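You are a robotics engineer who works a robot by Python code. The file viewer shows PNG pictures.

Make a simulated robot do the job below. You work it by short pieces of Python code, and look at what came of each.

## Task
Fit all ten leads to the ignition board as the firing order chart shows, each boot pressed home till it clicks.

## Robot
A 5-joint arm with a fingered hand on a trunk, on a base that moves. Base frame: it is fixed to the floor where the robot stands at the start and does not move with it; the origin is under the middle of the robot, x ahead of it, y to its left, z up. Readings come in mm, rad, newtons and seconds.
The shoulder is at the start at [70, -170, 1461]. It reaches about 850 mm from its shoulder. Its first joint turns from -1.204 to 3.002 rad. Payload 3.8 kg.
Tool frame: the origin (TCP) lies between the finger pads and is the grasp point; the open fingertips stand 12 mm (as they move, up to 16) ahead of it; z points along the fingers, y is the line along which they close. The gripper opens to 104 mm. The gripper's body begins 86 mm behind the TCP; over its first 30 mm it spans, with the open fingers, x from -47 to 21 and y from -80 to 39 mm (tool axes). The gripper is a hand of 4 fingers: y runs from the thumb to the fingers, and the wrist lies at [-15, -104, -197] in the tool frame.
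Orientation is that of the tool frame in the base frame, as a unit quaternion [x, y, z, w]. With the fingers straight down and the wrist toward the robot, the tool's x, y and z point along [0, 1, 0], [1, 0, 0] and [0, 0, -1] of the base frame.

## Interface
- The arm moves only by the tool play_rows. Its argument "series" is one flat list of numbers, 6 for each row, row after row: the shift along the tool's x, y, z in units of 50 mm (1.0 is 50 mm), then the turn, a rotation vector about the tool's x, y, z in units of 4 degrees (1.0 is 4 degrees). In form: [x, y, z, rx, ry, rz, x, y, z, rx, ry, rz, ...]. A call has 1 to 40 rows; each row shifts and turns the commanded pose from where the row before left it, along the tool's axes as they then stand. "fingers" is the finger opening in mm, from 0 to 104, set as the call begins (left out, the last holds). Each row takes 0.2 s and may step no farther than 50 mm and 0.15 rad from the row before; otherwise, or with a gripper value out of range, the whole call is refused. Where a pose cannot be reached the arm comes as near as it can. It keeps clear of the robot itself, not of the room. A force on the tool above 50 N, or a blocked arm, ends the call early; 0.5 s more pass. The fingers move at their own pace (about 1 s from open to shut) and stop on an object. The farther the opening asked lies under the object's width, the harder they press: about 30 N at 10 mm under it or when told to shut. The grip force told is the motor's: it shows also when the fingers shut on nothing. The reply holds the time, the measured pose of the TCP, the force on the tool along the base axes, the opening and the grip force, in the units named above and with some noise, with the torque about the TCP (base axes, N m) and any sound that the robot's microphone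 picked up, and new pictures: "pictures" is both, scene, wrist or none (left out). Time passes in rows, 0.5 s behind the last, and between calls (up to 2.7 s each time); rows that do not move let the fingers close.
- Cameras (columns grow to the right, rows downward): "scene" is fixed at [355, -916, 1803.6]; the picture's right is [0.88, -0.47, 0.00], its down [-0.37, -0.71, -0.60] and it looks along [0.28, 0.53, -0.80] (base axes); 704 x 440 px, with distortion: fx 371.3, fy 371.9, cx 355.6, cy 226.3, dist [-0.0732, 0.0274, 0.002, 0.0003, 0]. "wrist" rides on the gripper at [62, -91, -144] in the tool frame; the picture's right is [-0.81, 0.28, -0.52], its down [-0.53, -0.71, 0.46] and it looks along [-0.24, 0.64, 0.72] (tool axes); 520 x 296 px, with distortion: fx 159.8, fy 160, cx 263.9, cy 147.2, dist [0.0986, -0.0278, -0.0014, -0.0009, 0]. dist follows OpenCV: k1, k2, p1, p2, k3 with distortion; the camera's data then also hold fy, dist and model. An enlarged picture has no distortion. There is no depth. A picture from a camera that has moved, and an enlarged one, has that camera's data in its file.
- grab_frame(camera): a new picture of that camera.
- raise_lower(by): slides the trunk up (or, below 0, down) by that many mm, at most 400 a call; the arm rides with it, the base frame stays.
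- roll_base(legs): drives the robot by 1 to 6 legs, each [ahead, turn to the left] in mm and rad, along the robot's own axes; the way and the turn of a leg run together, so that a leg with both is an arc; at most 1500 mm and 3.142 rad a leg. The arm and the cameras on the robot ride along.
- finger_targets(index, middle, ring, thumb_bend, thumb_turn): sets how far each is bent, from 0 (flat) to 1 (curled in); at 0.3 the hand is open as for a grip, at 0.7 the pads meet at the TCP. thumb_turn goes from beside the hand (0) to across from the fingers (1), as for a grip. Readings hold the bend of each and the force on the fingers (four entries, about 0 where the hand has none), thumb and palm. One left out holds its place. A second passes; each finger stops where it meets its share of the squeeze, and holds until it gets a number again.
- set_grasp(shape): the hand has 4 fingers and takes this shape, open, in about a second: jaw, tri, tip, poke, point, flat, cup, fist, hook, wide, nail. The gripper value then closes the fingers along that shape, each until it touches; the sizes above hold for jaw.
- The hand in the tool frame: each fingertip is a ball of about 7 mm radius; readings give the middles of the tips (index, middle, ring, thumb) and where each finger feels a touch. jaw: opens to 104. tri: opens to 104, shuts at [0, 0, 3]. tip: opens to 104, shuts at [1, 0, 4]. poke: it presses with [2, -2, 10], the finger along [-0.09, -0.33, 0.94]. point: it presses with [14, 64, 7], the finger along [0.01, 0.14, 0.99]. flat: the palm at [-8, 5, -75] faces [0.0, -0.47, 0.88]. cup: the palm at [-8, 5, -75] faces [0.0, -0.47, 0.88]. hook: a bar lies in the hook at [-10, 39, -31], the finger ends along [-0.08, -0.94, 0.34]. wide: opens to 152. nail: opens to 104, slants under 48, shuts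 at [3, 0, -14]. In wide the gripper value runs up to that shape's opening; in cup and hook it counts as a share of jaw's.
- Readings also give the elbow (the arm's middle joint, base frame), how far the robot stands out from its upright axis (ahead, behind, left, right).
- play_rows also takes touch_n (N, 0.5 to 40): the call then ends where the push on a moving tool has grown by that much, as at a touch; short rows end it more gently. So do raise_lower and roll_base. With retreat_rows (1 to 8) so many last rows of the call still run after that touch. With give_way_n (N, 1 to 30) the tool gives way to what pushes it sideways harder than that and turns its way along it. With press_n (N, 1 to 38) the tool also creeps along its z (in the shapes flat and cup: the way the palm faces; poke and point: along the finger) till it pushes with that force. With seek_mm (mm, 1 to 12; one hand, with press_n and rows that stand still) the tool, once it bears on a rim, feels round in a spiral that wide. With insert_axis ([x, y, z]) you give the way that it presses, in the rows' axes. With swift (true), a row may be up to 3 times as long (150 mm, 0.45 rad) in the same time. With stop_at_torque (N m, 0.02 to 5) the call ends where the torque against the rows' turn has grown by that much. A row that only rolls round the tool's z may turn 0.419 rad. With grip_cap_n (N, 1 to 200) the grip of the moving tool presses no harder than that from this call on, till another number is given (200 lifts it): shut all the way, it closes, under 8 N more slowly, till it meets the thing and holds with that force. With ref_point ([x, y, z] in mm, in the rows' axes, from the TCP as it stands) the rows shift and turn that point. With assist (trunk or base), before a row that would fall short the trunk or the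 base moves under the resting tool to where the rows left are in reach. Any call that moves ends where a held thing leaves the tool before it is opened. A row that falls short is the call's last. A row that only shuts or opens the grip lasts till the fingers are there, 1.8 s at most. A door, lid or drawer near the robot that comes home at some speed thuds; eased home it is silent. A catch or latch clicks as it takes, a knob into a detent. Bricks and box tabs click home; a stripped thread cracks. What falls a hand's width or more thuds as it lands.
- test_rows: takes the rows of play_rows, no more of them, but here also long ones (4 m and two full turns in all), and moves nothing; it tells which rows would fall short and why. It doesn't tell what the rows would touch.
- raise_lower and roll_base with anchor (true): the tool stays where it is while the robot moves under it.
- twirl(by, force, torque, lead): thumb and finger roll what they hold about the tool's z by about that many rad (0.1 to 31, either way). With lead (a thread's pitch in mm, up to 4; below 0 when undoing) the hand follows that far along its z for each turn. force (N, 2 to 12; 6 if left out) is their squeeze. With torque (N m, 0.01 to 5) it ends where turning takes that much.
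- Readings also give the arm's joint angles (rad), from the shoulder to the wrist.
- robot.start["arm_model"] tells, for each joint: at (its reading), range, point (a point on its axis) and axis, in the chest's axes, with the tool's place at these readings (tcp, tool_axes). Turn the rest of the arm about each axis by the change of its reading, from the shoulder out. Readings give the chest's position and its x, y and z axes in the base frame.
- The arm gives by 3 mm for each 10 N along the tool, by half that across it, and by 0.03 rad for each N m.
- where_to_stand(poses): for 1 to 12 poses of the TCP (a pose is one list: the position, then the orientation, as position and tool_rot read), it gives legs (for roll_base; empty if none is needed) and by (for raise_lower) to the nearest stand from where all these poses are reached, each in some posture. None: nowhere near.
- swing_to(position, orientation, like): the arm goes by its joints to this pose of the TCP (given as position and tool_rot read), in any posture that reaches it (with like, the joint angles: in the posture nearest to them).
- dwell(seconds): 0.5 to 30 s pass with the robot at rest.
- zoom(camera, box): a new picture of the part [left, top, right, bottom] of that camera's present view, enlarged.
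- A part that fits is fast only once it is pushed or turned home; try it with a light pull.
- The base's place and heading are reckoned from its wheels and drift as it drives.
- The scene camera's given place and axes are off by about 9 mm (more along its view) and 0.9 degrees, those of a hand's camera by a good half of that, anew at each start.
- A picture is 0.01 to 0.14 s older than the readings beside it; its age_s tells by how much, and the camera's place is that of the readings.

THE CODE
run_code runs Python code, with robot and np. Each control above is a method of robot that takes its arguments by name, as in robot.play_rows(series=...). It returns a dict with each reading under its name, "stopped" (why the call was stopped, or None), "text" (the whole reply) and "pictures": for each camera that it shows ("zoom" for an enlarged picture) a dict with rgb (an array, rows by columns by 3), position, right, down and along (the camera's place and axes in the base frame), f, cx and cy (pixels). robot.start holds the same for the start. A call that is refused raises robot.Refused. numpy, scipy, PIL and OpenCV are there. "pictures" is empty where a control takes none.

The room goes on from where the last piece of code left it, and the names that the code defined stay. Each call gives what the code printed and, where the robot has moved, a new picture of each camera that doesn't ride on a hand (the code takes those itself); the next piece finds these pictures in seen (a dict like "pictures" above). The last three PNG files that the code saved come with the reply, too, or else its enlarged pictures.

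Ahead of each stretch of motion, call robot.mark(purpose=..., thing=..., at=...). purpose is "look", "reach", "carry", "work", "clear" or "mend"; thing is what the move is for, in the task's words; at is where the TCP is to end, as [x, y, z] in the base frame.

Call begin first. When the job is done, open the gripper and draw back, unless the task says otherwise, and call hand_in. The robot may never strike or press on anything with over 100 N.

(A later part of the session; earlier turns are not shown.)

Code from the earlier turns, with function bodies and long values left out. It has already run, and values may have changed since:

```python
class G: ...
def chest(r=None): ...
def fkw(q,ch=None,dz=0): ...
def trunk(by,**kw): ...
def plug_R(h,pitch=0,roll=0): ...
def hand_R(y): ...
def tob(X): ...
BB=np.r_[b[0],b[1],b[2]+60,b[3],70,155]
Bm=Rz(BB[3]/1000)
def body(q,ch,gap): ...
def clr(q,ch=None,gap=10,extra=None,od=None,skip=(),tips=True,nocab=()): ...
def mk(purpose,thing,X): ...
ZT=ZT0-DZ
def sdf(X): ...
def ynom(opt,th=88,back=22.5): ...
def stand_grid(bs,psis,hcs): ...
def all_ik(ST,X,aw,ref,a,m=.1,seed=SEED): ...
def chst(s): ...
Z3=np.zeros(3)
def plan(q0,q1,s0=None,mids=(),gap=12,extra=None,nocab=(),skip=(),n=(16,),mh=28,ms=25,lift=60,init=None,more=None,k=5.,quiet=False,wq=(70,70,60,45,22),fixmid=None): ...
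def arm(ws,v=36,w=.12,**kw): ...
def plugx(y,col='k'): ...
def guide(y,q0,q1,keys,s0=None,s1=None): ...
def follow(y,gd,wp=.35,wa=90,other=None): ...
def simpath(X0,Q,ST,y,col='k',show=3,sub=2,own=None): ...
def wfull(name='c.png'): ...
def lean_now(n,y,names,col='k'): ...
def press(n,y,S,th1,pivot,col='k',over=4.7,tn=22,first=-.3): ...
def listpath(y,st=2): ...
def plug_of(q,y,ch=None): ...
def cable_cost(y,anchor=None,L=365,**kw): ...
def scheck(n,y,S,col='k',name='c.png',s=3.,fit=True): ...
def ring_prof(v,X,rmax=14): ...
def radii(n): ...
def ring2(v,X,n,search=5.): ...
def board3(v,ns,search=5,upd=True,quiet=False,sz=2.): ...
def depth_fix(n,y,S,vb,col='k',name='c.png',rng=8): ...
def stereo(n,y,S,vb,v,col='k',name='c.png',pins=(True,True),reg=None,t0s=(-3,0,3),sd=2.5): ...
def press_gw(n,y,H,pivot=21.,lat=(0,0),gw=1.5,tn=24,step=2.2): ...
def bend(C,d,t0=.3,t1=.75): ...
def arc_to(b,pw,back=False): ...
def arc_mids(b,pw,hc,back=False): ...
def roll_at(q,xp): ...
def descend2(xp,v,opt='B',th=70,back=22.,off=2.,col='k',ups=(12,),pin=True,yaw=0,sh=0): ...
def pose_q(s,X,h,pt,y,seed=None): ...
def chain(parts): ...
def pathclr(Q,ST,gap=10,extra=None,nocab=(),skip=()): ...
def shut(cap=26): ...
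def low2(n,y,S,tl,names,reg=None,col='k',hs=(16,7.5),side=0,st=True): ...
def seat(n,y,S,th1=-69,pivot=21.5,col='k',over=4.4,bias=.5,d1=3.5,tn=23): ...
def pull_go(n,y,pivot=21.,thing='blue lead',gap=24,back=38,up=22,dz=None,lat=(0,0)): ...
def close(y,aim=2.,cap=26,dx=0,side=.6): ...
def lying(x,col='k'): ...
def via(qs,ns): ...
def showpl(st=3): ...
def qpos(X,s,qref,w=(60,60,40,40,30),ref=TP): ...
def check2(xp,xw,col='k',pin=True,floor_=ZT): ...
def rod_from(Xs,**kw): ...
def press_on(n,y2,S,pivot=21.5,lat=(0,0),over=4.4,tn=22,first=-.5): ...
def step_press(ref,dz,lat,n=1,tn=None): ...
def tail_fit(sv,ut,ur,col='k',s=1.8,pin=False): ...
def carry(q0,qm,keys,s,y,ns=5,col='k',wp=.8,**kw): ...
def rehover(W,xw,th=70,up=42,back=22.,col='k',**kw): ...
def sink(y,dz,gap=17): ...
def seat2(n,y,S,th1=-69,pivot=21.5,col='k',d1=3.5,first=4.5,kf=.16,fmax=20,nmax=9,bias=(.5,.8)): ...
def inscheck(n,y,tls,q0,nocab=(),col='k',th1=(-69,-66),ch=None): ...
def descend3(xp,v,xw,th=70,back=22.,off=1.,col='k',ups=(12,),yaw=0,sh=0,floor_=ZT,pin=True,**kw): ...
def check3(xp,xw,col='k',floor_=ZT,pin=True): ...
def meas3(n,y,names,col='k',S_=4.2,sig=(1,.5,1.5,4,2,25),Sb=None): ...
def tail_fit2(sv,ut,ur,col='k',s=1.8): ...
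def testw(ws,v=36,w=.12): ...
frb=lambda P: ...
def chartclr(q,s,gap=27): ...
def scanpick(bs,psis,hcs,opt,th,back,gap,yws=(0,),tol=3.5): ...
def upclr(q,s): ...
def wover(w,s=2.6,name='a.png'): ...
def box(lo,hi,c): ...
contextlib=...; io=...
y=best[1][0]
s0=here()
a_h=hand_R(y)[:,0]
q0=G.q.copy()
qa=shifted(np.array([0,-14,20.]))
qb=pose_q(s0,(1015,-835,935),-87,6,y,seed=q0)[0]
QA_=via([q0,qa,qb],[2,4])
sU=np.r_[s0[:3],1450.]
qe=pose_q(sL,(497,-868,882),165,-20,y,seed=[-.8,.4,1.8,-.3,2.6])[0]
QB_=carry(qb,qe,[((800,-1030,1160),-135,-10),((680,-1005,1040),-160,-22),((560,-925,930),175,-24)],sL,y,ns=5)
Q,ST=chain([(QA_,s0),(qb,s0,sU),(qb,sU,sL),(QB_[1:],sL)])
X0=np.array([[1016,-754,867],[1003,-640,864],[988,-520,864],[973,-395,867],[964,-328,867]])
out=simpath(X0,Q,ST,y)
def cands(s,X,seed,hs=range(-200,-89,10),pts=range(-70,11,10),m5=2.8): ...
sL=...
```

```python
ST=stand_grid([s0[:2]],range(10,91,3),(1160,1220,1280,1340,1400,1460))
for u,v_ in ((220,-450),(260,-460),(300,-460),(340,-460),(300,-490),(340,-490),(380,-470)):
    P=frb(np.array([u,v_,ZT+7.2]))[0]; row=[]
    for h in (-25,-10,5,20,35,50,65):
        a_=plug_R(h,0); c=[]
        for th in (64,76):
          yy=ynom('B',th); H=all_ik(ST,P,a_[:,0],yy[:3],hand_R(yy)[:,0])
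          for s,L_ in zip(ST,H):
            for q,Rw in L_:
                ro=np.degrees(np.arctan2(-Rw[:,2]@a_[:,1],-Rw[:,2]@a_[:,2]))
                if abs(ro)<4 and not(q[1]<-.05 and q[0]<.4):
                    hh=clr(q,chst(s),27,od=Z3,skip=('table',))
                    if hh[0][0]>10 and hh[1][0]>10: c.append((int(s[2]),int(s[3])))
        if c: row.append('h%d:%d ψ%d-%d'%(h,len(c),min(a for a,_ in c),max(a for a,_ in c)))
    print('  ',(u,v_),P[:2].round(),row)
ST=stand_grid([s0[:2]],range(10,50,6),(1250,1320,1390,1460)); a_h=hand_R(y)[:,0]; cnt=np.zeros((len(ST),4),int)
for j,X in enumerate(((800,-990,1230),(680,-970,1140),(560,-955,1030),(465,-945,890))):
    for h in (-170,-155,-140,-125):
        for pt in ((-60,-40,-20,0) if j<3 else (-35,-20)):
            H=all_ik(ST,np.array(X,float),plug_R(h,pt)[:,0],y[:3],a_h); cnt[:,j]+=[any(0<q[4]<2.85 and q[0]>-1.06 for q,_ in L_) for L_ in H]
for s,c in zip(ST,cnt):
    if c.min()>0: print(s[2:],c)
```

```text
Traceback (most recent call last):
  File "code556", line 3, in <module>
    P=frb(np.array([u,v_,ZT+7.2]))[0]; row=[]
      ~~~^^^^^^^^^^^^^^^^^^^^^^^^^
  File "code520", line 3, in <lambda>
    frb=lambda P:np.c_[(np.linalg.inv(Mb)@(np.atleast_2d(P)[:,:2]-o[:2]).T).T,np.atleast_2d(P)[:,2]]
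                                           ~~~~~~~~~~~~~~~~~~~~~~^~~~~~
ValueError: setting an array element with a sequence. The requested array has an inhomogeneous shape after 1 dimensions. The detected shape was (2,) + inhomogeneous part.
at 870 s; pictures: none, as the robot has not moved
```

```python
def frb(P):
    P=np.atleast_2d(P).astype(float); return P@Bm.T+[BB[0],BB[1],0]
print(frb([[206,-369,ZT]]))
ST=stand_grid([s0[:2]],range(10,91,3),(1160,1220,1280,1340,1400,1460))
for u,v_ in ((220,-450),(260,-460),(300,-460),(340,-460),(300,-490),(340,-490),(380,-470)):
    P=frb(np.array([u,v_,ZT+7.2]))[0]; row=[]
    for h in (-25,-10,5,20,35,50,65):
        a_=plug_R(h,0); c=[]
        for th in (64,76):
          yy=ynom('B',th); H=all_ik(ST,P,a_[:,0],yy[:3],hand_R(yy)[:,0])
          for s,L_ in zip(ST,H):
            for q,Rw in L_:
                ro=np.degrees(np.arctan2(-Rw[:,2]@a_[:,1],-Rw[:,2]@a_[:,2]))
                if abs(ro)<4 and not(q[1]<-.05 and q[0]<.4):
                    hh=clr(q,chst(s),27,od=Z3,skip=('table',))
                    if hh[0][0]>10 and hh[1][0]>10: c.append((int(s[2]),int(s[3])))
        if c: row.append('h%d:%d ψ%d-%d'%(h,len(c),min(a for a,_ in c),max(a for a,_ in c)))
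    print('  ',(u,v_),P[:2].round(),row)
ST=stand_grid([s0[:2]],range(10,50,6),(1250,1320,1390,1460)); a_h=hand_R(y)[:,0]; cnt=np.zeros((len(ST),4),int)
for j,X in enumerate(((800,-990,1230),(680,-970,1140),(560,-955,1030),(465,-945,890))):
    for h in (-170,-155,-140,-125):
        for pt in ((-60,-40,-20,0) if j<3 else (-35,-20)):
            H=all_ik(ST,np.array(X,float),plug_R(h,pt)[:,0],y[:3],a_h); cnt[:,j]+=[any(0<q[4]<2.85 and q[0]>-1.06 for q,_ in L_) for L_ in H]
for s,c in zip(ST,cnt):
    if c.min()>0: print(s[2:],c)
```

```text
[[ 792.2  -826.31  860.08]]
   (220, -450) [ 816. -905.] ['h-25:4 ψ40-49', 'h-10:14 ψ34-52', 'h5:24 ψ28-58', 'h20:31 ψ19-55', 'h35:52 ψ10-61', 'h50:67 ψ10-64', 'h65:22 ψ22-55']
   (260, -460) [ 857. -910.] ['h-10:7 ψ34-52', 'h5:14 ψ28-55', 'h20:37 ψ19-64', 'h35:51 ψ10-55', 'h50:63 ψ10-76', 'h65:21 ψ40-67']
   (300, -460) [ 897. -905.] ['h20:21 ψ22-64', 'h35:61 ψ10-70', 'h50:58 ψ10-82', 'h65:20 ψ31-73']
   (340, -460) [ 937. -900.] ['h35:29 ψ13-73', 'h50:18 ψ10-67', 'h65:14 ψ52-79']
   (300, -490) [ 901. -934.] ['h-10:2 ψ34-37', 'h5:10 ψ25-52', 'h20:31 ψ19-61', 'h35:65 ψ10-70', 'h50:39 ψ10-76', 'h65:9 ψ46-67']
   (340, -490) [ 940. -929.] ['h5:2 ψ28-37', 'h20:18 ψ22-55', 'h35:46 ψ10-64', 'h50:18 ψ10-67', 'h65:8 ψ52-73']
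   (380, -470) [ 978. -904.] ['h35:7 ψ16-31', 'h50:7 ψ10-70', 'h65:11 ψ52-82']
[  10. 1460.] [ 8  8 10  8]
[  16. 1460.] [10  5  7  8]
[  22. 1460.] [7 5 6 8]
[  28. 1460.] [5 4 5 8]
at 870 s; pictures: none, as the robot has not moved
```

```python
sU=np.r_[s0[:3],1475.]; sL=np.r_[s0[:2],29.,1475.]; print(plug_of(qb,y,chst(sL)).round())
def bestq(X,seed,hs,pts,s=sL):
    c=cands(s,X,seed,hs,pts,2.8); c.sort(key=lambda o:np.abs((o[2]-seed)*[1.5,1.5,1,1,.5]).sum()); return c
qq=qb; KQ=[]
for X,pts in (((790,-1040,1245),range(-60,11,10)),((690,-1010,1150),range(-60,11,10)),((575,-960,1030),range(-60,1,10)),((470,-905,889),(-30,-25,-20))):
    c=bestq(X,qq,range(-195,-109,10),pts); print(X,len(c),[(h,pt,q.round(2).tolist()) for h,pt,q in c[:3]]); qq=c[0][2]; KQ.append(qq)
for h,pt,q in c: print(h,pt,q.round(2),clr(q,chst(sL),20,od=Z3)[0],round(np.degrees(np.arcsin(fkw(q,chst(sL))[1][2,1]))))
```

```text
[  853. -1200.  1283.  -115.     6.   -17.]
(790, -1040, 1245) 7 [(-165, -10, [-0.9, 1.77, 2.07, -1.89, 2.56]), (-175, 10, [-0.6, 1.5, 2.08, -1.87, 2.71]), (-175, -50, [-0.89, 1.79, 2.07, -1.82, 1.74])]
(690, -1010, 1150) 8 [(-165, -10, [-0.88, 1.45, 2.27, -1.79, 2.67]), (-155, -30, [-0.91, 1.5, 2.27, -1.76, 2.28]), (-175, 0, [-0.77, 1.32, 2.26, -1.84, 2.79])]
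(575, -960, 1030) 23 [(-175, -10, [-0.89, 0.94, 2.27, -1.48, 2.78]), (-155, -20, [-0.93, 1.02, 2.27, -1.41, 2.44]), (-165, -20, [-0.82, 0.89, 2.26, -1.58, 2.41])]
(470, -905, 889) 27 [(-195, -20, [-0.77, 0.38, 1.94, -1.26, 2.73]), (-195, -25, [-0.69, 0.36, 1.92, -1.43, 2.62]), (-185, -20, [-0.79, 0.4, 1.94, -1.18, 2.59])]
-195 -20 [-0.77  0.38  1.94 -1.26  2.73] (1.5, 'idx1', 'table') -24
-195 -25 [-0.69  0.36  1.92 -1.43  2.62] (3.8, 'idx1', 'table') -17
-185 -20 [-0.79  0.4   1.94 -1.18  2.59] (1.1, 'idx1', 'table') -25
-185 -25 [-0.73  0.38  1.93 -1.34  2.49] (2.7, 'idx1', 'table') -19
-185 -30 [-0.67  0.36  1.91 -1.47  2.4 ] (3.9, 'idx1', 'table') -15
-175 -20 [-0.81  0.42  1.93 -1.11  2.45] (1.0, 'idx1', 'table') -25
-175 -25 [-0.76  0.4   1.93 -1.26  2.36] (2.1, 'idx1', 'table') -20
-175 -30 [-0.7   0.38  1.92 -1.39  2.27] (2.9, 'idx1', 'table') -17
-165 -25 [-0.78  0.41  1.94 -1.18  2.21] (1.8, 'idx1', 'table') -21
-165 -20 [-0.83  0.43  1.93 -1.04  2.29] (1.1, 'idx1', 'table') -24
-195 -30 [-0.63  0.34  1.89 -1.57  2.51] (5.4, 'idx1', 'table') -13
-165 -30 [-0.73  0.39  1.93 -1.31  2.14] (2.1, 'idx1', 'table') -18
-155 -25 [-0.8   0.43  1.93 -1.11  2.07] (1.7, 'idx1', 'table') -21
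-155 -20 [-0.85  0.45  1.92 -0.98  2.14] (1.5, 'idx1', 'table') -24
-155 -30 [-0.75  0.41  1.93 -1.24  2.  ] (1.7, 'idx1', 'table') -19
-145 -25 [-0.82  0.44  1.93 -1.05  1.91] (1.8, 'idx1', 'table') -21
-145 -30 [-0.77  0.42  1.93 -1.17  1.85] (1.4, 'idx1', 'table') -20
-145 -20 [-0.86  0.46  1.92 -0.91  1.98] (2.0, 'idx1', 'table') -23
-135 -30 [-0.79  0.44  1.93 -1.1   1.7 ] (1.3, 'idx1', 'table') -20
-135 -25 [-0.83  0.46  1.93 -0.98  1.76] (2.1, 'idx1', 'table') -20
-135 -20 [-0.87  0.48  1.91 -0.84  1.82] (2.7, 'idx1', 'table') -21
-125 -30 [-0.81  0.45  1.93 -1.03  1.54] (1.5, 'idx1', 'table') -20
-125 -25 [-0.85  0.47  1.92 -0.9   1.6 ] (2.6, 'idx1', 'table') -20
-125 -20 [-0.89  0.49  1.9  -0.77  1.65] (3.7, 'idx1', 'table') -20
-115 -30 [-0.82  0.46  1.93 -0.96  1.38] (1.8, 'idx1', 'table') -19
-115 -25 [-0.87  0.48  1.91 -0.82  1.43] (3.4, 'idx1', 'table') -18
-115 -20 [-0.9   0.5   1.89 -0.68  1.48] (4.9, 'idx1', 'table') -18
at 870 s; pictures: none, as the robot has not moved
```

```python
qe=pose_q(sL,(478,-895,892),-185,-30,y,seed=KQ[-1])[0]
keys=[((795,-1075,1255),-140,-15),((700,-1030,1165),-160,-25),((585,-975,1040),-170,-25)]
init=via([qb,KQ[0],KQ[1],KQ[2],qe],[8,5,5,6]); gd=guide(y,qb,qe,keys,sL,sL)
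plan(qb,qe,sL,n=(len(init)-1,),extra=plugx(y),more=follow(y,gd,wp=1.6,wa=20),lift=0,init=init,mh=40,ms=35,wq=(70,70,45,30,22)); QB_=G.pl['Q'].copy()
for q in QB_[::2]: print(plug_of(q,y,chst(sL))[:5].round(),q.round(2))
Q,ST=chain([(QA_,s0),(qb,s0,sU),(qb,sU,sL),(QB_[1:],sL)])
G.lying=True; out=simpath(X0,Q,ST,y); print(out[-1][::3].round(),out[-1][-4:].round())
```

```text
cost 126458 hard 30 idx1 @23 soft 64 elbow @1 top 1272 len 768
[  853. -1200.  1283.  -115.     6.] [-0.79  1.66  0.4   1.15  2.74]
[  876. -1150.  1253.  -109.     9.] [-0.69  1.62  0.62  0.97  2.62]
[  894. -1105.  1217.  -154.   -19.] [-0.63  1.59  1.62 -1.14  2.17]
[  797. -1071.  1245.  -172.   -17.] [-0.71  1.6   1.98 -1.83  2.23]
[  757. -1051.  1218.  -169.   -20.] [-0.79  1.59  2.11 -1.89  2.3 ]
[  716. -1036.  1181.  -166.   -17.] [-0.87  1.53  2.2  -1.87  2.46]
[  677. -1020.  1142.  -165.   -16.] [-0.9   1.43  2.26 -1.8   2.58]
[  639. -1003.  1102.  -165.   -14.] [-0.91  1.28  2.29 -1.7   2.64]
[ 603. -985. 1061. -169.  -13.] [-0.9   1.1   2.28 -1.59  2.67]
[ 568. -965. 1019. -173.  -14.] [-0.86  0.89  2.24 -1.5   2.65]
[ 536. -943.  978. -178.  -17.] [-0.81  0.69  2.17 -1.46  2.58]
[ 506. -920.  935.  178.  -22.] [-0.73  0.5   2.06 -1.47  2.49]
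[ 478. -895.  892.  175.  -30.] [-0.64  0.35  1.92 -1.5   2.39]
 0.0 plug [1021. -794.  867.  -84.    2.] tail [ 964. -325.  868.] pitch -1 cab (272, 'r') hand 64 idx2 chart 33
 3.0 plug [1021. -815.  898.  -84.    3.] tail [ 967. -349.  868.] pitch -2 cab (285, 'r') hand 64 idx2 chart 33
 6.0 plug [1015. -835.  935.  -87.    6.] tail [ 971. -374.  866.] pitch 1 cab (300, 'r') hand 64 idx2 chart 34
 9.0 plug [1015. -835. 1010.  -87.    6.] tail [ 974. -398.  862.] pitch 11 cab (315, 'r') hand 64 idx2 chart 34
12.0 plug [1015. -835. 1084.  -87.    6.] tail [ 978. -437.  862.] pitch 27 cab (320, '8') hand 64 idx2 chart 34
15.0 plug [1015. -835. 1159.  -87.    6.] tail [ 987. -503.  862.] pitch 49 cab (317, '8') hand 64 idx2 chart 34
18.0 plug [1015. -835. 1234.  -87.    6.] tail [1002. -633.  867.] pitch 80 cab (322, '8') hand 63 idx2 chart 34
21.0 plug [1005. -884. 1283.  -91.    6.] tail [1006. -707.  911.] pitch 86 cab (331, '8') hand 63 idx2 chart 35
24.0 plug [  957. -1028.  1283.  -101.     6.] tail [ 990. -854.  911.] pitch 86 cab (378, '8') hand 63 idx2 chart 53
27.0 plug [  883. -1160.  1283.  -112.     6.] tail [ 948. -995.  911.] pitch 86 cab (447, '8') hand 63 idx2 chart 187
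30.0 plug [  876. -1150.  1253.  -109.     9.] tail [ 935. -980.  887.] pitch 86 cab (430, '8') hand 64 idx2 chart 171
33.0 plug [  836. -1085.  1239.  -167.   -18.] tail [  978. -1052.   827.] pitch 87 cab (499, '8') hand 68 idx2 chart 248
36.0 plug [  757. -1051.  1218.  -169.   -20.] tail [  897. -1024.   803.] pitch 87 cab (433, '8') hand 67 idx2 chart 209
39.0 plug [  696. -1028.  1161.  -165.   -16.] tail [ 839. -991.  751.] pitch 87 cab (379, '8') hand 67 idx2 chart 169
42.0 plug [  639. -1003.  1102.  -165.   -14.] tail [  802. -1002.   699.] pitch 84 cab (346, '8') hand 65 idx2 chart 166
45.0 plug [ 585. -975. 1040. -171.  -13.] tail [  771. -1020.   651.] pitch 82 cab (328, '8') hand 63 idx2 chart 174
48.0 plug [ 536. -943.  978. -178.  -17.] tail [  756. -1043.   623.] pitch 79 cab (299, '4') hand 62 idx2 chart 184
51.0 plug [ 492. -908.  914.  177.  -26.] tail [  755. -1087.   637.] pitch 71 cab (270, '4') hand 60 idx2 chart 199
52.0 plug [ 478. -895.  892.  175.  -30.] tail [  756. -1096.   659.] pitch 66 cab (265, '2') hand 59 idx2 chart 201
[[  513.  -898.   872.]
 [  558.  -914.   862.]
 [  598.  -943.   865.]
 [  635.  -977.   866.]
 [  669. -1010.   853.]
 [  696. -1037.   821.]
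 [  716. -1057.   780.]
 [  732. -1072.   736.]
 [  748. -1088.   684.]] [[  737. -1077.   720.]
 [  740. -1080.   709.]
 [  748. -1088.   684.]
 [  756. -1096.   659.]]
at 870 s; pictures: none, as the robot has not moved
```

```python
c=bestq((765,-925,1295),KQ[0],range(-185,-139,10),range(-40,11,10)); print([(h,pt,q.round(2).tolist()) for h,pt,q in c[:6]])
qH=c[0][2]
init=via([qb,qH],[22]); gd=guide(y,qb,qH,[((850,-1060,1295),-135,-5)],sL,sL)
plan(qb,qH,sL,n=(22,),extra=plugx(y),more=follow(y,gd,wp=.7,wa=10),lift=0,init=init,mh=40,ms=35,wq=(110,110,110,110,40)); QH_=G.pl['Q'].copy()
for q in QH_[::2]: print(plug_of(q,y,chst(sL))[:5].round(),q.round(2))
def layplan(qH,keys):
    init=via([qH,qe],[18]); gd=guide(y,qH,qe,keys,sL,sL)
    plan(qH,qe,sL,n=(18,),extra=plugx(y),more=follow(y,gd,wp=1.6,wa=25),lift=0,init=init,mh=40,ms=35); return G.pl['Q'].copy()
QB_=layplan(qH,[((735,-945,1215),-160,-20),((640,-985,1130),-160,-22),((545,-965,1020),-170,-25)])
Q,ST=chain([(QA_,s0),(qb,s0,sU),(qb,sU,sL),(QH_[1::2],sL),(QB_[1:],sL)])
G.lying=True; out=simpath(X0,Q,ST,y); print(tob(out[-1][::3]).round(),out[-1][-4:].round())
```

```text
[(-145, -40, [-0.19, 1.28, 2.4, -1.89, 1.23])]
cost 60646 hard 202 idx3 @12 soft 64 elbow @1 top 1279 len 454
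[  853. -1200.  1283.  -115.     6.] [-0.79  1.66  0.4   1.15  2.74]
[  854. -1171.  1286.  -110.    11.] [-0.72  1.64  0.46  1.19  2.72]
[  864. -1141.  1283.  -105.    14.] [-0.66  1.63  0.55  1.16  2.65]
[  895. -1110.  1268.  -100.    10.] [-0.6   1.63  0.72  0.94  2.49]
[  943. -1078.  1245.  -101.    -4.] [-0.56  1.63  1.    0.44  2.2 ]
[  962. -1049.  1237.  -114.   -28.] [-0.52  1.62  1.38 -0.31  1.8 ]
[  919. -1027.  1258.  -136.   -43.] [-0.47  1.6   1.74 -1.01  1.51]
[  863. -1007.  1282.  -152.   -45.] [-0.41  1.55  1.99 -1.46  1.4 ]
[ 825. -987. 1294. -155.  -43.] [-0.35  1.49  2.14 -1.68  1.38]
[ 802. -967. 1296. -153.  -40.] [-0.29  1.42  2.24 -1.78  1.37]
[ 783. -946. 1296. -149.  -39.] [-0.23  1.35  2.32 -1.84  1.32]
[ 765. -925. 1295. -145.  -40.] [-0.19  1.28  2.4  -1.89  1.23]
cost 4768 hard 34 idx1 @17 soft 64 elbow @1 top 1276 len 536
 0.0 plug [1021. -794.  867.  -84.    2.] tail [ 964. -325.  868.] pitch -1 cab (272, 'r') hand 64 idx2 chart 33
 3.0 plug [1021. -815.  898.  -84.    3.] tail [ 967. -349.  868.] pitch -2 cab (285, 'r') hand 64 idx2 chart 33
 6.0 plug [1015. -835.  935.  -87.    6.] tail [ 971. -374.  866.] pitch 1 cab (300, 'r') hand 64 idx2 chart 34
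 9.0 plug [1015. -835. 1010.  -87.    6.] tail [ 974. -398.  862.] pitch 11 cab (315, 'r') hand 64 idx2 chart 34
12.0 plug [1015. -835. 1084.  -87.    6.] tail [ 978. -437.  862.] pitch 27 cab (320, '8') hand 64 idx2 chart 34
15.0 plug [1015. -835. 1159.  -87.    6.] tail [ 987. -503.  862.] pitch 49 cab (317, '8') hand 64 idx2 chart 34
18.0 plug [1015. -835. 1234.  -87.    6.] tail [1002. -633.  867.] pitch 80 cab (322, '8') hand 63 idx2 chart 34
21.0 plug [1005. -884. 1283.  -91.    6.] tail [1006. -707.  911.] pitch 86 cab (331, '8') hand 63 idx2 chart 35
24.0 plug [  957. -1028.  1283.  -101.     6.] tail [ 990. -854.  911.] pitch 86 cab (378, '8') hand 63 idx2 chart 53
27.0 plug [  883. -1160.  1283.  -112.     6.] tail [ 948. -995.  911.] pitch 86 cab (447, '8') hand 63 idx2 chart 187
30.0 plug [  857. -1156.  1285.  -108.    13.] tail [ 914. -981.  926.] pitch 85 cab (417, '8') hand 63 idx2 chart 169
33.0 plug [  960. -1063.  1237.  -106.   -16.] tail [ 999. -819.  862.] pitch 66 cab (394, '8') hand 66 idx2 chart 20
36.0 plug [ 842. -997. 1289. -154.  -44.] tail [ 974. -870.  862.] pitch 68 cab (384, '8') hand 66 idx2 chart 67
39.0 plug [ 774. -935. 1295. -147.  -40.] tail [ 921. -893.  862.] pitch 76 cab (312, '8') hand 66 idx2 chart 72
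42.0 plug [ 740. -943. 1226. -152.  -25.] tail [ 933. -891.  861.] pitch 57 cab (276, '8') hand 66 idx2 chart 14
45.0 plug [ 685. -971. 1164. -157.  -27.] tail [ 937. -891.  861.] pitch 11 cab (248, '8') hand 67 idx2 chart 30
48.0 plug [ 616. -983. 1104. -163.  -29.] tail [ 968. -871.  866.] pitch 0 cab (314, '8') hand 65 idx2 chart 67
51.0 plug [ 556. -969. 1036. -173.  -29.] tail [ 970. -870.  866.] pitch 1 cab (318, '8') hand 64 idx2 chart 65
54.0 plug [ 512. -942.  964. -179.  -31.] tail [ 957. -877.  868.] pitch -2 cab (295, '4') hand 64 idx2 chart 71
57.0 plug [ 478. -895.  892.  175.  -30.] tail [ 942. -884.  868.] pitch -1 cab (265, '2') hand 64 idx2 chart 75
[[ -81. -405.  872.]
 [ -33. -415.  862.]
 [  15. -425.  863.]
 [  65. -433.  864.]
 [ 114. -438.  864.]
 [ 164. -442.  864.]
 [ 213. -444.  864.]
 [ 263. -445.  866.]
 [ 320. -445.  867.]] [[ 875. -892.  866.]
 [ 887. -891.  866.]
 [ 915. -887.  867.]
 [ 942. -884.  868.]]
at 870 s; pictures: none, as the robot has not moved
```

```python
c=bestq((765,-965,1300),KQ[0],range(-185,-139,5),range(-45,11,5)); print([(h,pt,q.round(2).tolist()) for h,pt,q in c[:6]])
qH=c[0][2]
gd=guide(y,qb,qH,[((880,-1090,1320),-130,-10)],sL,sL)
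plan(qb,qH,sL,n=(22,),extra=plugx(y),more=follow(y,gd,wp=1.2,wa=10),lift=0,init=via([qb,qH],[22]),mh=40,ms=35,wq=(110,110,110,110,40)); QH_=G.pl['Q'].copy()
for q in QH_[::3]: print(plug_of(q,y,chst(sL))[:5].round(),q.round(2))
for h,pt in ((-165,-25),(-170,-30),(-165,-30)):
    qe=pose_q(sL,(462,-965,890),h,pt,y,seed=KQ[-1])[0]; print(qe.round(2),clr(qe,chst(sL),20,od=Z3)[0],round(np.degrees(np.arcsin(fkw(qe,chst(sL))[1][2,1]))))
qe=pose_q(sL,(462,-965,890),-168,-27,y,seed=KQ[-1])[0]
QB_=layplan(qH,[((690,-965,1215),-160,-25),((590,-970,1100),-163,-25),((520,-970,990),-165,-26)])
Q,ST=chain([(QA_,s0),(qb,s0,sU),(qb,sU,sL),(QH_[1::2],sL),(QB_[1:],sL)])
G.lying=True; out=simpath(X0,Q,ST,y); print(tob(out[-1][::3]).round(),out[-1][-4:].round())
```

```text
[]
Traceback (most recent call last):
  File "code561", line 2, in <module>
    qH=c[0][2]
       ~^^^
IndexError: list index out of range
at 870 s; pictures: none, as the robot has not moved
```

```python
qe=pose_q(sL,(462,-965,890),-168,-27,y,seed=KQ[-1])[0]; print(qe.round(2),clr(qe,chst(sL),20,od=Z3)[0],round(np.degrees(np.arcsin(fkw(qe,chst(sL))[1][2,1]))))
ini=np.vstack([QH_[::2],QB_[1:]]); ini[-1]=qe
keys=[((900,-1090,1310),-115,-10),((820,-1010,1295),-150,-30),((720,-965,1230),-155,-28),((600,-968,1100),-163,-25),((520,-968,990),-165,-26)]
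gd=guide(y,qb,qe,keys,sL,sL)
plan(qb,qe,sL,n=(len(ini)-1,),extra=plugx(y),more=follow(y,gd,wp=1.3,wa=15),lift=0,init=ini,mh=40,ms=35,wq=(90,90,90,80,35)); QC_=G.pl['Q'].copy()
for q in QC_[::2]: print(plug_of(q,y,chst(sL))[:5].round(),q.round(2))
Q,ST=chain([(QA_,s0),(qb,s0,sU),(qb,sU,sL),(QC_[1:],sL)])
G.lying=True; out=simpath(X0,Q,ST,y); print(tob(out[-1][::3]).round(),out[-1][-4:].round())
```

```text
[-0.86  0.52  1.89 -1.16  2.3 ] (5.4, 'idx1', 'table') -16
cost 70889 hard 33 idx1 @28 soft 64 elbow @1 top 1286 len 912
[  853. -1200.  1283.  -115.     6.] [-0.79  1.66  0.4   1.15  2.74]
[  928. -1149.  1280.  -105.    -1.] [-0.58  1.64  0.71  0.71  2.33]
[  982. -1102.  1273.  -118.   -25.] [-0.46  1.62  1.2  -0.19  1.82]
[  926. -1063.  1293.  -149.   -40.] [-0.42  1.6   1.69 -1.13  1.51]
[  857. -1032.  1302.  -162.   -39.] [-0.42  1.58  1.97 -1.59  1.52]
[  811. -1005.  1293.  -162.   -37.] [-0.46  1.57  2.14 -1.79  1.6 ]
[ 769. -980. 1267. -157.  -38.] [-0.51  1.53  2.28 -1.87  1.66]
[ 727. -967. 1230. -151.  -40.] [-0.58  1.45  2.38 -1.89  1.7 ]
[ 690. -968. 1187. -150.  -39.] [-0.63  1.33  2.4  -1.89  1.78]
[ 649. -971. 1144. -153.  -35.] [-0.68  1.19  2.4  -1.89  1.91]
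[ 607. -969. 1104. -156.  -32.] [-0.74  1.06  2.39 -1.86  2.05]
[ 570. -968. 1061. -160.  -30.] [-0.79  0.93  2.34 -1.77  2.16]
[ 536. -968. 1014. -163.  -30.] [-0.83  0.81  2.25 -1.63  2.23]
[ 505. -968.  965. -165.  -29.] [-0.86  0.69  2.13 -1.46  2.27]
[ 476. -966.  915. -167.  -28.] [-0.86  0.58  1.98 -1.26  2.29]
 0.0 plug [1021. -794.  867.  -84.    2.] tail [ 964. -325.  868.] pitch -1 cab (272, 'r') hand 64 idx2 chart 33
 3.0 plug [1021. -815.  898.  -84.    3.] tail [ 967. -349.  868.] pitch -2 cab (285, 'r') hand 64 idx2 chart 33
 6.0 plug [1015. -835.  935.  -87.    6.] tail [ 971. -374.  866.] pitch 1 cab (300, 'r') hand 64 idx2 chart 34
 9.0 plug [1015. -835. 1010.  -87.    6.] tail [ 974. -398.  862.] pitch 11 cab (315, 'r') hand 64 idx2 chart 34
12.0 plug [1015. -835. 1084.  -87.    6.] tail [ 978. -437.  862.] pitch 27 cab (320, '8') hand 64 idx2 chart 34
15.0 plug [1015. -835. 1159.  -87.    6.] tail [ 987. -503.  862.] pitch 49 cab (317, '8') hand 64 idx2 chart 34
18.0 plug [1015. -835. 1234.  -87.    6.] tail [1002. -633.  867.] pitch 80 cab (322, '8') hand 63 idx2 chart 34
21.0 plug [1005. -884. 1283.  -91.    6.] tail [1006. -707.  911.] pitch 86 cab (331, '8') hand 63 idx2 chart 35
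24.0 plug [  957. -1028.  1283.  -101.     6.] tail [ 990. -854.  911.] pitch 86 cab (378, '8') hand 63 idx2 chart 53
27.0 plug [  883. -1160.  1283.  -112.     6.] tail [ 948. -995.  911.] pitch 86 cab (447, '8') hand 63 idx2 chart 187
30.0 plug [  928. -1149.  1280.  -105.    -1.] tail [ 971. -986.  895.] pitch 86 cab (455, '8') hand 66 idx2 chart 181
33.0 plug [  964. -1081.  1281.  -134.   -35.] tail [1045. -998.  845.] pitch 88 cab (509, '8') hand 67 idx2 chart 204
36.0 plug [  857. -1032.  1302.  -162.   -39.] tail [ 960. -998.  860.] pitch 88 cab (450, '8') hand 67 idx2 chart 192
39.0 plug [ 790. -992. 1282. -160.  -37.] tail [ 903. -978.  843.] pitch 84 cab (383, '8') hand 67 idx2 chart 152
42.0 plug [ 727. -967. 1230. -151.  -40.] tail [  868. -1002.   801.] pitch 72 cab (326, '8') hand 66 idx2 chart 139
45.0 plug [ 670. -970. 1165. -151.  -37.] tail [  831. -1014.   745.] pitch 74 cab (309, '8') hand 65 idx2 chart 152
48.0 plug [ 607. -969. 1104. -156.  -32.] tail [  786. -1027.   696.] pitch 77 cab (308, '8') hand 64 idx2 chart 170
51.0 plug [ 552. -968. 1037. -162.  -30.] tail [  747. -1040.   643.] pitch 78 cab (319, '4') hand 62 idx2 chart 187
54.0 plug [ 505. -968.  965. -165.  -29.] tail [  695. -1063.   583.] pitch 81 cab (312, '4') hand 59 idx2 chart 211
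57.0 plug [ 462. -965.  890. -168.  -27.] tail [  685. -1091.   574.] pitch 79 cab (319, '2') hand 55 idx2 chart 236
[[-104. -462.  872.]
 [ -60. -481.  863.]
 [ -25. -516.  860.]
 [   4. -549.  837.]
 [  24. -571.  798.]
 [  38. -587.  753.]
 [  47. -597.  705.]
 [  55. -605.  657.]
 [  62. -614.  601.]] [[  675. -1082.   640.]
 [  677. -1084.   629.]
 [  681. -1087.   601.]
 [  685. -1091.   574.]]
at 870 s; pictures: none, as the robot has not moved
```

```python
ST=stand_grid([s0[:2]],(32,35,38,41,44),(1400,1440,1478)); PP=((860,-930,1290),(770,-915,1280),(690,-915,1190),(600,-920,1080),(530,-930,980),(465,-945,890)); cnt=np.zeros((len(ST),len(PP)),int)
for j,X in enumerate(PP):
    for h in range(-190,-99,10):
        for pt in (range(-60,11,10) if j<5 else (-35,-28,-20)):
            H=all_ik(ST,np.array(X,float),plug_R(h,pt)[:,0],y[:3],a_h); cnt[:,j]+=[any(0<q[4]<2.85 and q[0]>-1.04 for q,_ in L_) for L_ in H]
for s,c in zip(ST,cnt): print(s[2:],c,plug_of(qb,y,chst(s))[:3].round())
```

```text
[  32. 1400.] [20  0  0  0  3 12] [  879. -1166.  1208.]
[  32. 1440.] [22  0  0  0 22 21] [  879. -1166.  1248.]
[  32. 1478.] [21  3  0 15 32 30] [  879. -1166.  1286.]
[  35. 1400.] [15  0  0  0  2  8] [  903. -1129.  1208.]
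[  35. 1440.] [15  0  0  0 20 14] [  903. -1129.  1248.]
[  35. 1478.] [17  0  0 11 30 28] [  903. -1129.  1286.]
[  38. 1400.] [2 0 0 0 3 6] [  925. -1092.  1208.]
[  38. 1440.] [ 5  0  0  0 17 10] [  925. -1092.  1248.]
[  38. 1478.] [13  0  0  9 26 21] [  925. -1092.  1286.]
[  41. 1400.] [0 0 0 0 2 5] [  944. -1054.  1208.]
[  41. 1440.] [ 0  0  0  0 13  8] [  944. -1054.  1248.]
[  41. 1478.] [ 4  0  0  8 25 15] [  944. -1054.  1286.]
[  44. 1400.] [0 0 0 0 2 3] [  962. -1015.  1208.]
[  44. 1440.] [ 0  0  0  0 12  6] [  962. -1015.  1248.]
[  44. 1478.] [ 0  0  0  4 21 11] [  962. -1015.  1286.]
at 870 s; pictures: none, as the robot has not moved
```

```python
def quiet(f,*a,**k_):
    with contextlib.redirect_stdout(io.StringIO()): return f(*a,**k_)
def laycost(T):
    def f(p,R,t):
        X=p+R@y[:3]; A=R@a_h; D=np.linalg.norm(X[:,:2]-T,axis=1); need=np.interp(X[:,2]-860,[0,100,200,300,370,420,440],[470,450,400,310,215,150,0])
        u=(X[:,:2]-T)/D[:,None]
        return np.c_[np.maximum(need-D,0)*2.5,np.maximum(-1060-X[:,1]-np.maximum(1-t*6,0)*120,0)*2,(A[:,:2]-u*np.linalg.norm(A[:,:2],axis=1)[:,None])*25,np.maximum(A[:,2]-.6,0)*300,np.maximum(-A[:,2]-.25,0)*300]
    return f
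RES={}
for ps in (32,35,38):
    sL=np.r_[s0[:2],ps,1478.]; sU=np.r_[s0[:3],1478.]; qe=pose_q(sL,(462,-955,890),-172,-28,y,seed=KQ[-1])[0]
    quiet(plan,qb,qe,sL,n=(26,),extra=plugx(y),more=laycost(np.array([965,-885.])),lift=0,init=via([qb,qe],[26]),mh=40,ms=35,wq=(90,90,90,80,35)); QC_=G.pl['Q'].copy(); print('psi',ps,round(G.pl['cost']))
    Q,ST=chain([(QA_,s0),(qb,s0,sU),(qb,sU,sL),(QC_[1:],sL)]); G.lying=True; out=np.array(quiet(simpath,X0,Q,ST,y)); RES[ps]=(QC_,sL,qe)
    n0=len(Q)-len(QC_)
    for i in range(0,len(QC_),3): Xr=out[2*(n0+i)]; print('  ',plug_of(QC_[i],y,chst(sL))[:5].round(),QC_[i].round(2),'tail',tob(Xr[-1]).round(),'chart %.0f'%sdf(Xr)['chart'].min(),'vmin %.0f'%tob(Xr[Xr[:,2]<900])[:,1].min() if (Xr[:,2]<900).any() else '')
    print(tob(out[-1][-4:]).round())
```

```text
psi 32 15866
   [  879. -1166.  1286.  -112.     6.] [-0.79  1.66  0.4   1.15  2.74] tail [ 335. -562.  914.] chart 193 
   [  797. -1089.  1216.  -107.    12.] [-0.94  1.63  0.62  1.37  2.87] tail [ 260. -446.  862.] chart 77 vmin -450
   [  695. -1063.  1141.  -112.    19.] [-1.03  1.47  0.85  1.37  2.88] tail [ 266. -425.  861.] chart 39 vmin -425
   [  599. -1064.  1039.  -133.    19.] [-1.04  1.14  1.01  1.1   2.88] tail [ 290. -420.  861.] chart 27 vmin -420
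   [  550. -1060.   955.  -149.    10.] [-1.03  0.93  1.15  0.67  2.88] tail [ 355. -394.  866.] chart 25 vmin -473
   [  539. -1060.   908.  -157.     0.] [-1.03  0.86  1.33  0.18  2.85] tail [ 356. -390.  868.] chart 21 vmin -539
   [  537. -1059.   897.  -161.    -9.] [-1.03  0.86  1.54 -0.32  2.77] tail [ 356. -389.  868.] chart 20 vmin -559
   [  524. -1034.   907.  -163.   -16.] [-1.02  0.82  1.75 -0.74  2.64] tail [ 354. -392.  868.] chart 23 vmin -535
   [ 490. -990.  902. -167.  -23.] [-0.93  0.64  1.87 -1.04  2.48] tail [ 342. -407.  868.] chart 38 vmin -490
[[ 259. -431.  866.]
 [ 271. -429.  866.]
 [ 298. -424.  867.]
 [ 326. -419.  868.]]
psi 35 18834
   [  903. -1129.  1286.  -109.     6.] [-0.79  1.66  0.4   1.15  2.74] tail [ 355. -525.  914.] chart 156 
   [  809. -1081.  1219.  -106.    12.] [-0.95  1.6   0.55  1.41  2.88] tail [ 268. -445.  862.] chart 76 vmin -447
   [  698. -1065.  1143.  -112.    19.] [-1.03  1.42  0.77  1.44  2.88] tail [ 272. -423.  861.] chart 38 vmin -423
   [  596. -1064.  1034.  -134.    19.] [-1.04  1.08  0.94  1.16  2.88] tail [ 311. -412.  861.] chart 31 vmin -412
   [  546. -1060.   942.  -150.     8.] [-1.03  0.88  1.11  0.67  2.88] tail [ 355. -391.  867.] chart 22 vmin -485
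   [  538. -1062.   892.  -161.    -4.] [-1.03  0.82  1.33  0.06  2.88] tail [ 355. -387.  868.] chart 18 vmin -562
   [  541. -1064.   895.  -170.   -13.] [-1.04  0.83  1.58 -0.55  2.87] tail [ 352. -387.  868.] chart 18 vmin -571
   [  524. -1036.   909.  -169.   -20.] [-1.02  0.79  1.78 -0.92  2.68] tail [ 347. -389.  868.] chart 20 vmin -541
   [ 489. -990.  901. -169.  -25.] [-0.95  0.63  1.86 -1.1   2.51] tail [ 339. -406.  868.] chart 37 vmin -491
[[ 259. -432.  866.]
 [ 271. -430.  866.]
 [ 298. -424.  867.]
 [ 325. -419.  868.]]
psi 38 24170
   [  925. -1092.  1286.  -106.     6.] [-0.79  1.66  0.4   1.15  2.74] tail [ 373. -487.  914.] chart 118 
   [  831. -1071.  1229.  -105.    11.] [-0.94  1.59  0.48  1.43  2.87] tail [ 283. -448.  866.] chart 79 vmin -450
   [  719. -1065.  1161.  -110.    18.] [-1.03  1.42  0.65  1.53  2.88] tail [ 272. -418.  862.] chart 41 vmin -418
   [  605. -1065.  1047.  -131.    20.] [-1.04  1.07  0.85  1.27  2.88] tail [ 279. -416.  861.] chart 25 vmin -416
   [  547. -1060.   945.  -148.     9.] [-1.03  0.85  1.02  0.78  2.88] tail [ 353. -386.  866.] chart 17 vmin -474
   [  541. -1067.   886.  -160.    -5.] [-1.04  0.79  1.26  0.11  2.88] tail [ 353. -381.  868.] chart 12 vmin -566
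   [  544. -1069.   892.  -172.   -15.] [-1.04  0.8   1.58 -0.66  2.88] tail [ 347. -381.  868.] chart 12 vmin -578
   [  524. -1037.   911.  -172.   -22.] [-1.02  0.76  1.78 -1.04  2.71] tail [ 341. -384.  868.] chart 15 vmin -544
   [ 489. -989.  902. -171.  -26.] [-0.97  0.62  1.86 -1.15  2.56] tail [ 336. -400.  868.] chart 31 vmin -491
[[ 258. -429.  866.]
 [ 270. -426.  866.]
 [ 297. -420.  867.]
 [ 324. -414.  868.]]
at 870 s; pictures: none, as the robot has not moved
```

```python
def laycost(T):
    def f(p,R,t):
        X=p+R@y[:3]; A=R@a_h; D=np.linalg.norm(X[:,:2]-T,axis=1); need=np.interp(X[:,2]-860,[0,100,200,300,370,420,440],[480,460,410,320,225,150,0])
        u=(X[:,:2]-T)/D[:,None]; ylim=np.interp(X[:,2],[900,1000,1120,1200,1290],[-975,-1000,-1050,-1090,-1170])
        return np.c_[np.maximum(need-D,0)*2.5,np.maximum(ylim-X[:,1],0)*3,(A[:,:2]-u*np.linalg.norm(A[:,:2],axis=1)[:,None])*25,np.maximum(A[:,2]-.6,0)*300,np.maximum(-A[:,2]-.3,0)*300]
    return f
RES={}
for ps in (22,27,32):
    sL=np.r_[s0[:2],ps,1478.]; qe=pose_q(sL,(462,-958,890),-165,-24,y,seed=KQ[-1])[0]
    quiet(plan,qb,qe,sL,n=(26,),extra=plugx(y),more=laycost(np.array([950,-900.])),lift=0,init=via([qb,qe],[26]),mh=40,ms=35,wq=(90,90,90,80,35)); QC_=G.pl['Q'].copy(); print('psi',ps,round(G.pl['cost']))
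    Q,ST=chain([(QA_,s0),(qb,s0,sU),(qb,sU,sL),(QC_[1:],sL)]); G.lying=True; out=np.array(quiet(simpath,X0,Q,ST,y)); RES[ps]=(QC_,sL,qe)
    n0=len(Q)-len(QC_)
    for i in range(0,len(QC_),3): Xr=out[2*(n0+i)]; print('  ',plug_of(QC_[i],y,chst(sL))[:5].round(),QC_[i].round(2),'tail',tob(Xr[-1]).round(),'chart %.0f'%sdf(Xr)['chart'].min(),'vmin %.0f'%tob(Xr[Xr[:,2]<900])[:,1].min() if (Xr[:,2]<900).any() else '')
    print(tob(out[-1][-4:]).round())
```

```text
psi 22 133536
   [  787. -1276.  1286.  -122.     6.] [-0.79  1.66  0.4   1.15  2.74] tail [ 256. -678.  914.] chart 309 
   [  766. -1104.  1253.  -104.    16.] [-0.86  1.76  0.79  1.35  2.84] tail [ 212. -467.  900.] chart 99 vmin -467
   [  670. -1064.  1153.  -112.    19.] [-1.01  1.62  1.06  1.24  2.88] tail [ 206. -386.  861.] chart 17 vmin -386
   [  573. -1029.  1067.  -132.    23.] [-1.04  1.29  1.3   0.99  2.88] tail [ 208. -385.  861.] chart 16 vmin -385
   [ 518. -999.  993. -152.   19.] [-1.03  0.98  1.47  0.61  2.86] tail [ 315. -346.  862.] chart 0 vmin -400
   [ 495. -985.  946. -153.   11.] [-1.03  0.85  1.62  0.18  2.67] tail [ 324. -344.  866.] chart 0 vmin -415
   [ 490. -980.  927. -155.   -0.] [-1.01  0.79  1.8  -0.3   2.54] tail [ 329. -343.  868.] chart 0 vmin -433
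   [ 484. -976.  919. -160.  -10.] [-0.94  0.69  1.91 -0.71  2.4 ] tail [ 327. -342.  868.] chart 0 vmin -454
   [ 472. -967.  903. -164.  -19.] [-0.84  0.56  1.92 -0.98  2.23] tail [ 320. -345.  868.] chart 0 vmin -462
[[ 251. -368.  866.]
 [ 262. -365.  866.]
 [ 289. -356.  867.]
 [ 315. -347.  868.]]
psi 27 54226
   [  835. -1223.  1286.  -117.     6.] [-0.79  1.66  0.4   1.15  2.74] tail [ 298. -622.  914.] chart 253 
   [  842. -1125.  1271.  -103.    11.] [-0.77  1.71  0.64  1.19  2.71] tail [ 281. -502.  908.] chart 133 
   [  775. -1092.  1214.   -99.    15.] [-0.9   1.67  0.76  1.31  2.7 ] tail [ 209. -441.  862.] chart 72 vmin -444
   [  649. -1059.  1134.  -114.    23.] [-1.03  1.47  1.    1.34  2.86] tail [ 210. -418.  861.] chart 45 vmin -418
   [  530. -1005.  1009.  -145.    23.] [-1.04  0.99  1.3   0.88  2.86] tail [ 278. -416.  862.] chart 16 vmin -416
   [ 488. -949.  935. -144.   14.] [-1.03  0.75  1.6   0.23  2.49] tail [ 325. -412.  866.] chart 13 vmin -412
   [ 485. -934.  925. -146.   -1.] [-1.03  0.71  1.86 -0.35  2.38] tail [ 332. -412.  868.] chart 7 vmin -412
   [ 483. -953.  920. -156.  -12.] [-0.99  0.68  1.94 -0.73  2.41] tail [ 341. -398.  868.] chart 21 vmin -431
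   [ 473. -961.  904. -162.  -19.] [-0.91  0.59  1.92 -0.96  2.33] tail [ 334. -388.  868.] chart 19 vmin -456
[[ 257. -397.  866.]
 [ 269. -395.  866.]
 [ 297. -391.  867.]
 [ 324. -387.  868.]]
psi 32 22823
   [  879. -1166.  1286.  -112.     6.] [-0.79  1.66  0.4   1.15  2.74] tail [ 335. -562.  914.] chart 193 
   [  814. -1125.  1241.  -110.    11.] [-0.91  1.63  0.49  1.37  2.87] tail [ 272. -506.  877.] chart 137 vmin -506
   [  731. -1086.  1191.  -108.    17.] [-1.01  1.55  0.68  1.5   2.88] tail [ 239. -453.  862.] chart 81 vmin -453
   [  619. -1048.  1108.  -122.    26.] [-1.04  1.28  0.95  1.41  2.88] tail [ 241. -453.  861.] chart 60 vmin -453
   [ 522. -998.  999. -147.   23.] [-1.04  0.89  1.2   0.99  2.88] tail [ 299. -456.  862.] chart 43 vmin -456
   [ 488. -929.  950. -161.   16.] [-1.03  0.67  1.45  0.56  2.88] tail [ 334. -456.  866.] chart 49 vmin -456
   [ 488. -871.  943. -168.    9.] [-1.03  0.57  1.72  0.14  2.88] tail [ 340. -460.  867.] chart 34 vmin -460
   [ 487. -865.  935. -171.   -0.] [-1.03  0.55  1.91 -0.33  2.85] tail [ 345. -460.  868.] chart 35 vmin -460
   [ 474. -914.  913. -168.  -12.] [-1.    0.56  1.95 -0.77  2.63] tail [ 345. -445.  868.] chart 58 vmin -445
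[[ 260. -435.  866.]
 [ 272. -436.  866.]
 [ 300. -437.  867.]
 [ 328. -438.  868.]]
at 870 s; pictures: none, as the robot has not moved
```

```python
for ps in (26,29,32):
  sL=np.r_[s0[:2],ps,1478.]
  for X in ((465,-955),(470,-925)):
    o_=[]
    for h in range(-175,-119,5):
        for pt in range(-15,26,5):
            for q in pose_q(sL,np.r_[X,900.],h,pt,y,seed=[-1,.7,1.4,.5,2.8])[:1]:
                if q[0]>-1.05 and 0<q[4]<2.88:
                    nm,Xs,r_,p,R=body(q,chst(sL),20,); low=900-min((Xs[:,2]-r_).min(),900-30*np.sin(np.radians(pt))-3); o_.append((round(low),h,pt,q.round(2).tolist(),round(np.degrees(np.arcsin(R[2,1])))))
    o_.sort(key=lambda o:o[0]-o[3][3]*8); print(ps,X,o_[:2])
```

```text
26 (465, -955) [(20, -120, 0, [-1.0, 0.66, 1.67, -0.06, 1.82], -19), (22, -120, 5, [-0.99, 0.65, 1.6, 0.08, 1.84], -19)]
26 (470, -925) [(19, -120, 0, [-0.97, 0.6, 1.73, -0.15, 1.74], -18), (21, -120, 5, [-0.96, 0.59, 1.67, -0.01, 1.77], -18)]
29 (465, -955) [(22, -120, 0, [-1.04, 0.68, 1.65, -0.03, 1.9], -22), (24, -120, 5, [-1.02, 0.67, 1.58, 0.12, 1.92], -22)]
29 (470, -925) [(21, -120, 0, [-1.0, 0.62, 1.71, -0.12, 1.83], -21), (23, -120, 5, [-1.0, 0.61, 1.65, 0.02, 1.85], -21)]
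32 (465, -955) [(31, -120, 25, [-0.91, 0.56, 1.18, 0.73, 1.96], -19), (30, -120, 20, [-0.96, 0.59, 1.28, 0.59, 1.97], -21)]
32 (470, -925) [(23, -120, 0, [-1.04, 0.64, 1.69, -0.09, 1.91], -24), (25, -120, 5, [-1.03, 0.63, 1.63, 0.06, 1.93], -24)]
at 870 s; pictures: none, as the robot has not moved
```

```python
def laycost(T):
    def f(p,R,t):
        X=p+R@y[:3]; A=R@a_h; D=np.linalg.norm(X[:,:2]-T,axis=1); need=np.interp(X[:,2]-860,[0,100,200,300,370,420,440],[470,455,410,320,225,150,0])
        u=(X[:,:2]-T)/D[:,None]; ylim=np.interp(X[:,2],[900,1000,1120,1200,1290],[-985,-1020,-1070,-1110,-1180])
        return np.c_[np.maximum(need-D,0)*2.5,np.maximum(ylim-X[:,1],0)*3,(A[:,:2]-u*np.linalg.norm(A[:,:2],axis=1)[:,None])*20,np.maximum(A[:,2]-.6,0)*300,np.maximum(-A[:,2]-.4,0)*300]
    return f
for ps in (30,32):
    sL=np.r_[s0[:2],ps,1478.]; qe=pose_q(sL,(462,-950,887),-128,6,y,seed=[-1,.7,1.6,.1,2.])[0]
    quiet(plan,qb,qe,sL,n=(22,),extra=plugx(y),more=laycost(np.array([935,-905.])),lift=0,init=via([qb,qe],[22]),mh=40,ms=35,wq=(90,90,90,80,35)); QC_=G.pl['Q'].copy(); print('psi',ps,round(G.pl['cost']),qe.round(2),clr(qe,chst(sL),20,od=Z3)[0])
    Q,ST=chain([(QA_,s0),(qb,s0,sU),(qb,sU,sL),(QC_[1:],sL)]); G.lying=True; out=np.array(quiet(simpath,X0,Q,ST,y)); RES[ps]=(QC_,sL,qe)
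    n0=len(Q)-len(QC_)
    for i in range(0,len(QC_),2): Xr=out[2*(n0+i)]; print('  ',plug_of(QC_[i],y,chst(sL))[:5].round(),QC_[i].round(2),'tail',tob(Xr[-1]).round(),'chart %.0f'%sdf(Xr)['chart'].min(),'vmin %.0f'%tob(Xr[Xr[:,2]<900])[:,1].min() if (Xr[:,2]<900).any() else '')
    print(tob(out[-1][::3]).round()[:,:2].tolist(),tob(out[-1][-4:]).round())
```

```text
psi 30 10702 [-1.    0.61  1.53  0.12  2.02] (0.0, 'ring3', 'table')
   [  862. -1189.  1286.  -114.     6.] [-0.79  1.66  0.4   1.15  2.74] tail [ 321. -587.  914.] chart 218 
   [  814. -1147.  1251.  -111.    12.] [-0.85  1.62  0.49  1.33  2.83] tail [ 274. -529.  890.] chart 160 vmin -529
   [  757. -1118.  1212.  -111.    17.] [-0.91  1.56  0.6   1.45  2.88] tail [ 227. -483.  862.] chart 114 vmin -486
   [  694. -1096.  1172.  -113.    21.] [-0.98  1.47  0.73  1.5   2.88] tail [ 229. -462.  862.] chart 90 vmin -462
   [  632. -1075.  1129.  -119.    25.] [-1.03  1.35  0.88  1.46  2.88] tail [ 230. -461.  861.] chart 79 vmin -461
   [  577. -1055.  1083.  -130.    27.] [-1.03  1.17  1.    1.35  2.88] tail [ 231. -461.  861.] chart 70 vmin -461
   [  535. -1036.  1036.  -141.    26.] [-1.03  1.01  1.09  1.18  2.88] tail [ 234. -461.  861.] chart 60 vmin -461
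   [  509. -1017.   996.  -149.    22.] [-1.03  0.88  1.17  0.99  2.87] tail [ 303. -462.  862.] chart 66 vmin -462
   [ 491. -999.  963. -152.   19.] [-1.03  0.79  1.26  0.79  2.8 ] tail [ 319. -460.  863.] chart 71 vmin -460
   [ 479. -982.  935. -149.   17.] [-1.03  0.73  1.35  0.58  2.63] tail [ 321. -460.  865.] chart 70 vmin -460
   [ 470. -966.  911. -140.   13.] [-1.02  0.67  1.44  0.35  2.37] tail [ 317. -459.  866.] chart 65 vmin -459
   [ 462. -950.  887. -128.    6.] [-1.    0.61  1.53  0.12  2.02] tail [ 300. -456.  868.] chart 51 vmin -456
[[-109.0, -422.0], [-68.0, -395.0], [-20.0, -382.0], [29.0, -380.0], [77.0, -386.0], [126.0, -397.0], [173.0, -411.0], [221.0, -428.0], [274.0, -447.0]] [[ 236. -433.  866.]
 [ 247. -437.  866.]
 [ 274. -447.  867.]
 [ 300. -456.  868.]]
psi 32 9426 [-1.01  0.61  1.51  0.15  2.07] (-1.1, 'ring3', 'table')
   [  879. -1166.  1286.  -112.     6.] [-0.79  1.66  0.4   1.15  2.74] tail [ 335. -562.  914.] chart 193 
   [  828. -1142.  1249.  -111.    11.] [-0.85  1.6   0.45  1.32  2.82] tail [ 288. -527.  886.] chart 158 vmin -527
   [  773. -1120.  1215.  -111.    16.] [-0.91  1.54  0.54  1.45  2.87] tail [ 240. -491.  863.] chart 122 vmin -493
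   [  713. -1101.  1182.  -112.    20.] [-0.97  1.47  0.65  1.53  2.88] tail [ 240. -471.  862.] chart 99 vmin -471
   [  654. -1083.  1145.  -117.    24.] [-1.02  1.37  0.78  1.53  2.88] tail [ 240. -470.  862.] chart 88 vmin -470
   [  598. -1063.  1101.  -126.    27.] [-1.03  1.21  0.91  1.44  2.88] tail [ 241. -470.  861.] chart 79 vmin -470
   [  549. -1043.  1053.  -137.    27.] [-1.03  1.04  1.01  1.3   2.88] tail [ 244. -470.  861.] chart 69 vmin -470
   [  517. -1023.  1008.  -146.    24.] [-1.03  0.9   1.1   1.11  2.88] tail [ 281. -472.  862.] chart 63 vmin -472
   [  496. -1004.   970.  -150.    21.] [-1.03  0.79  1.19  0.9   2.8 ] tail [ 311. -471.  862.] chart 71 vmin -471
   [ 482. -985.  938. -147.   18.] [-1.03  0.72  1.29  0.67  2.64] tail [ 316. -470.  865.] chart 69 vmin -470
   [ 472. -967.  911. -139.   14.] [-1.03  0.67  1.4   0.42  2.39] tail [ 316. -469.  866.] chart 69 vmin -469
   [ 462. -950.  887. -128.    6.] [-1.01  0.61  1.51  0.15  2.07] tail [ 298. -464.  868.] chart 56 vmin -464
[[-109.0, -422.0], [-68.0, -395.0], [-20.0, -382.0], [29.0, -382.0], [78.0, -389.0], [126.0, -401.0], [173.0, -417.0], [220.0, -434.0], [272.0, -454.0]] [[ 235. -440.  866.]
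 [ 246. -444.  866.]
 [ 272. -454.  867.]
 [ 298. -464.  868.]]
at 870 s; pictures: none, as the robot has not moved
```

```python
mk('carry','blue lead out from behind the chart',[462,-950,890])
r=arm(list(QA_[1:]),v=18); assert not r['stopped']; print(r['finger forces'])
r=trunk(1478-chest()[0][2]); assert not r['stopped']; print(r['finger forces'],r['wrist_force'])
w=robot.grab_frame(camera='wrist')['pictures']['wrist']; wover(w,name='b.png')
```

```text
t 871.3 stop None pos [1015.8 -818.2  924.8] F [0.1, -0.4, -0.6] M [-0.04, -0.02, 0.0] gap 7.6 grip 12.0 hc 1127.9 psi 57.4 {'touch': [[3.4, 6.1, -11.0], None, None, [4.0, -9.9, -13.9]]}
[16.0, 0.0, 0.0, 0.0, 16.3, 0.0]
t 876.1 stop None pos [1017.6 -818.1 1273.3] F [1.1, -0.6, -0.2] M [-0.04, -0.02, -0.03] gap 7.7 grip 18.2 hc 1477.1 psi 57.4 {'touch': [[2.8, 6.6, -10.9], None, [-28.8, -2.9, -39.4], [1.2, -10.1, -14.6]]}
[17.6, 0.0, 0.9, 0.0, 18.0, 0.1] [1.1, -0.6, -0.2]
at 877 s; pictures: scene, b.png
```

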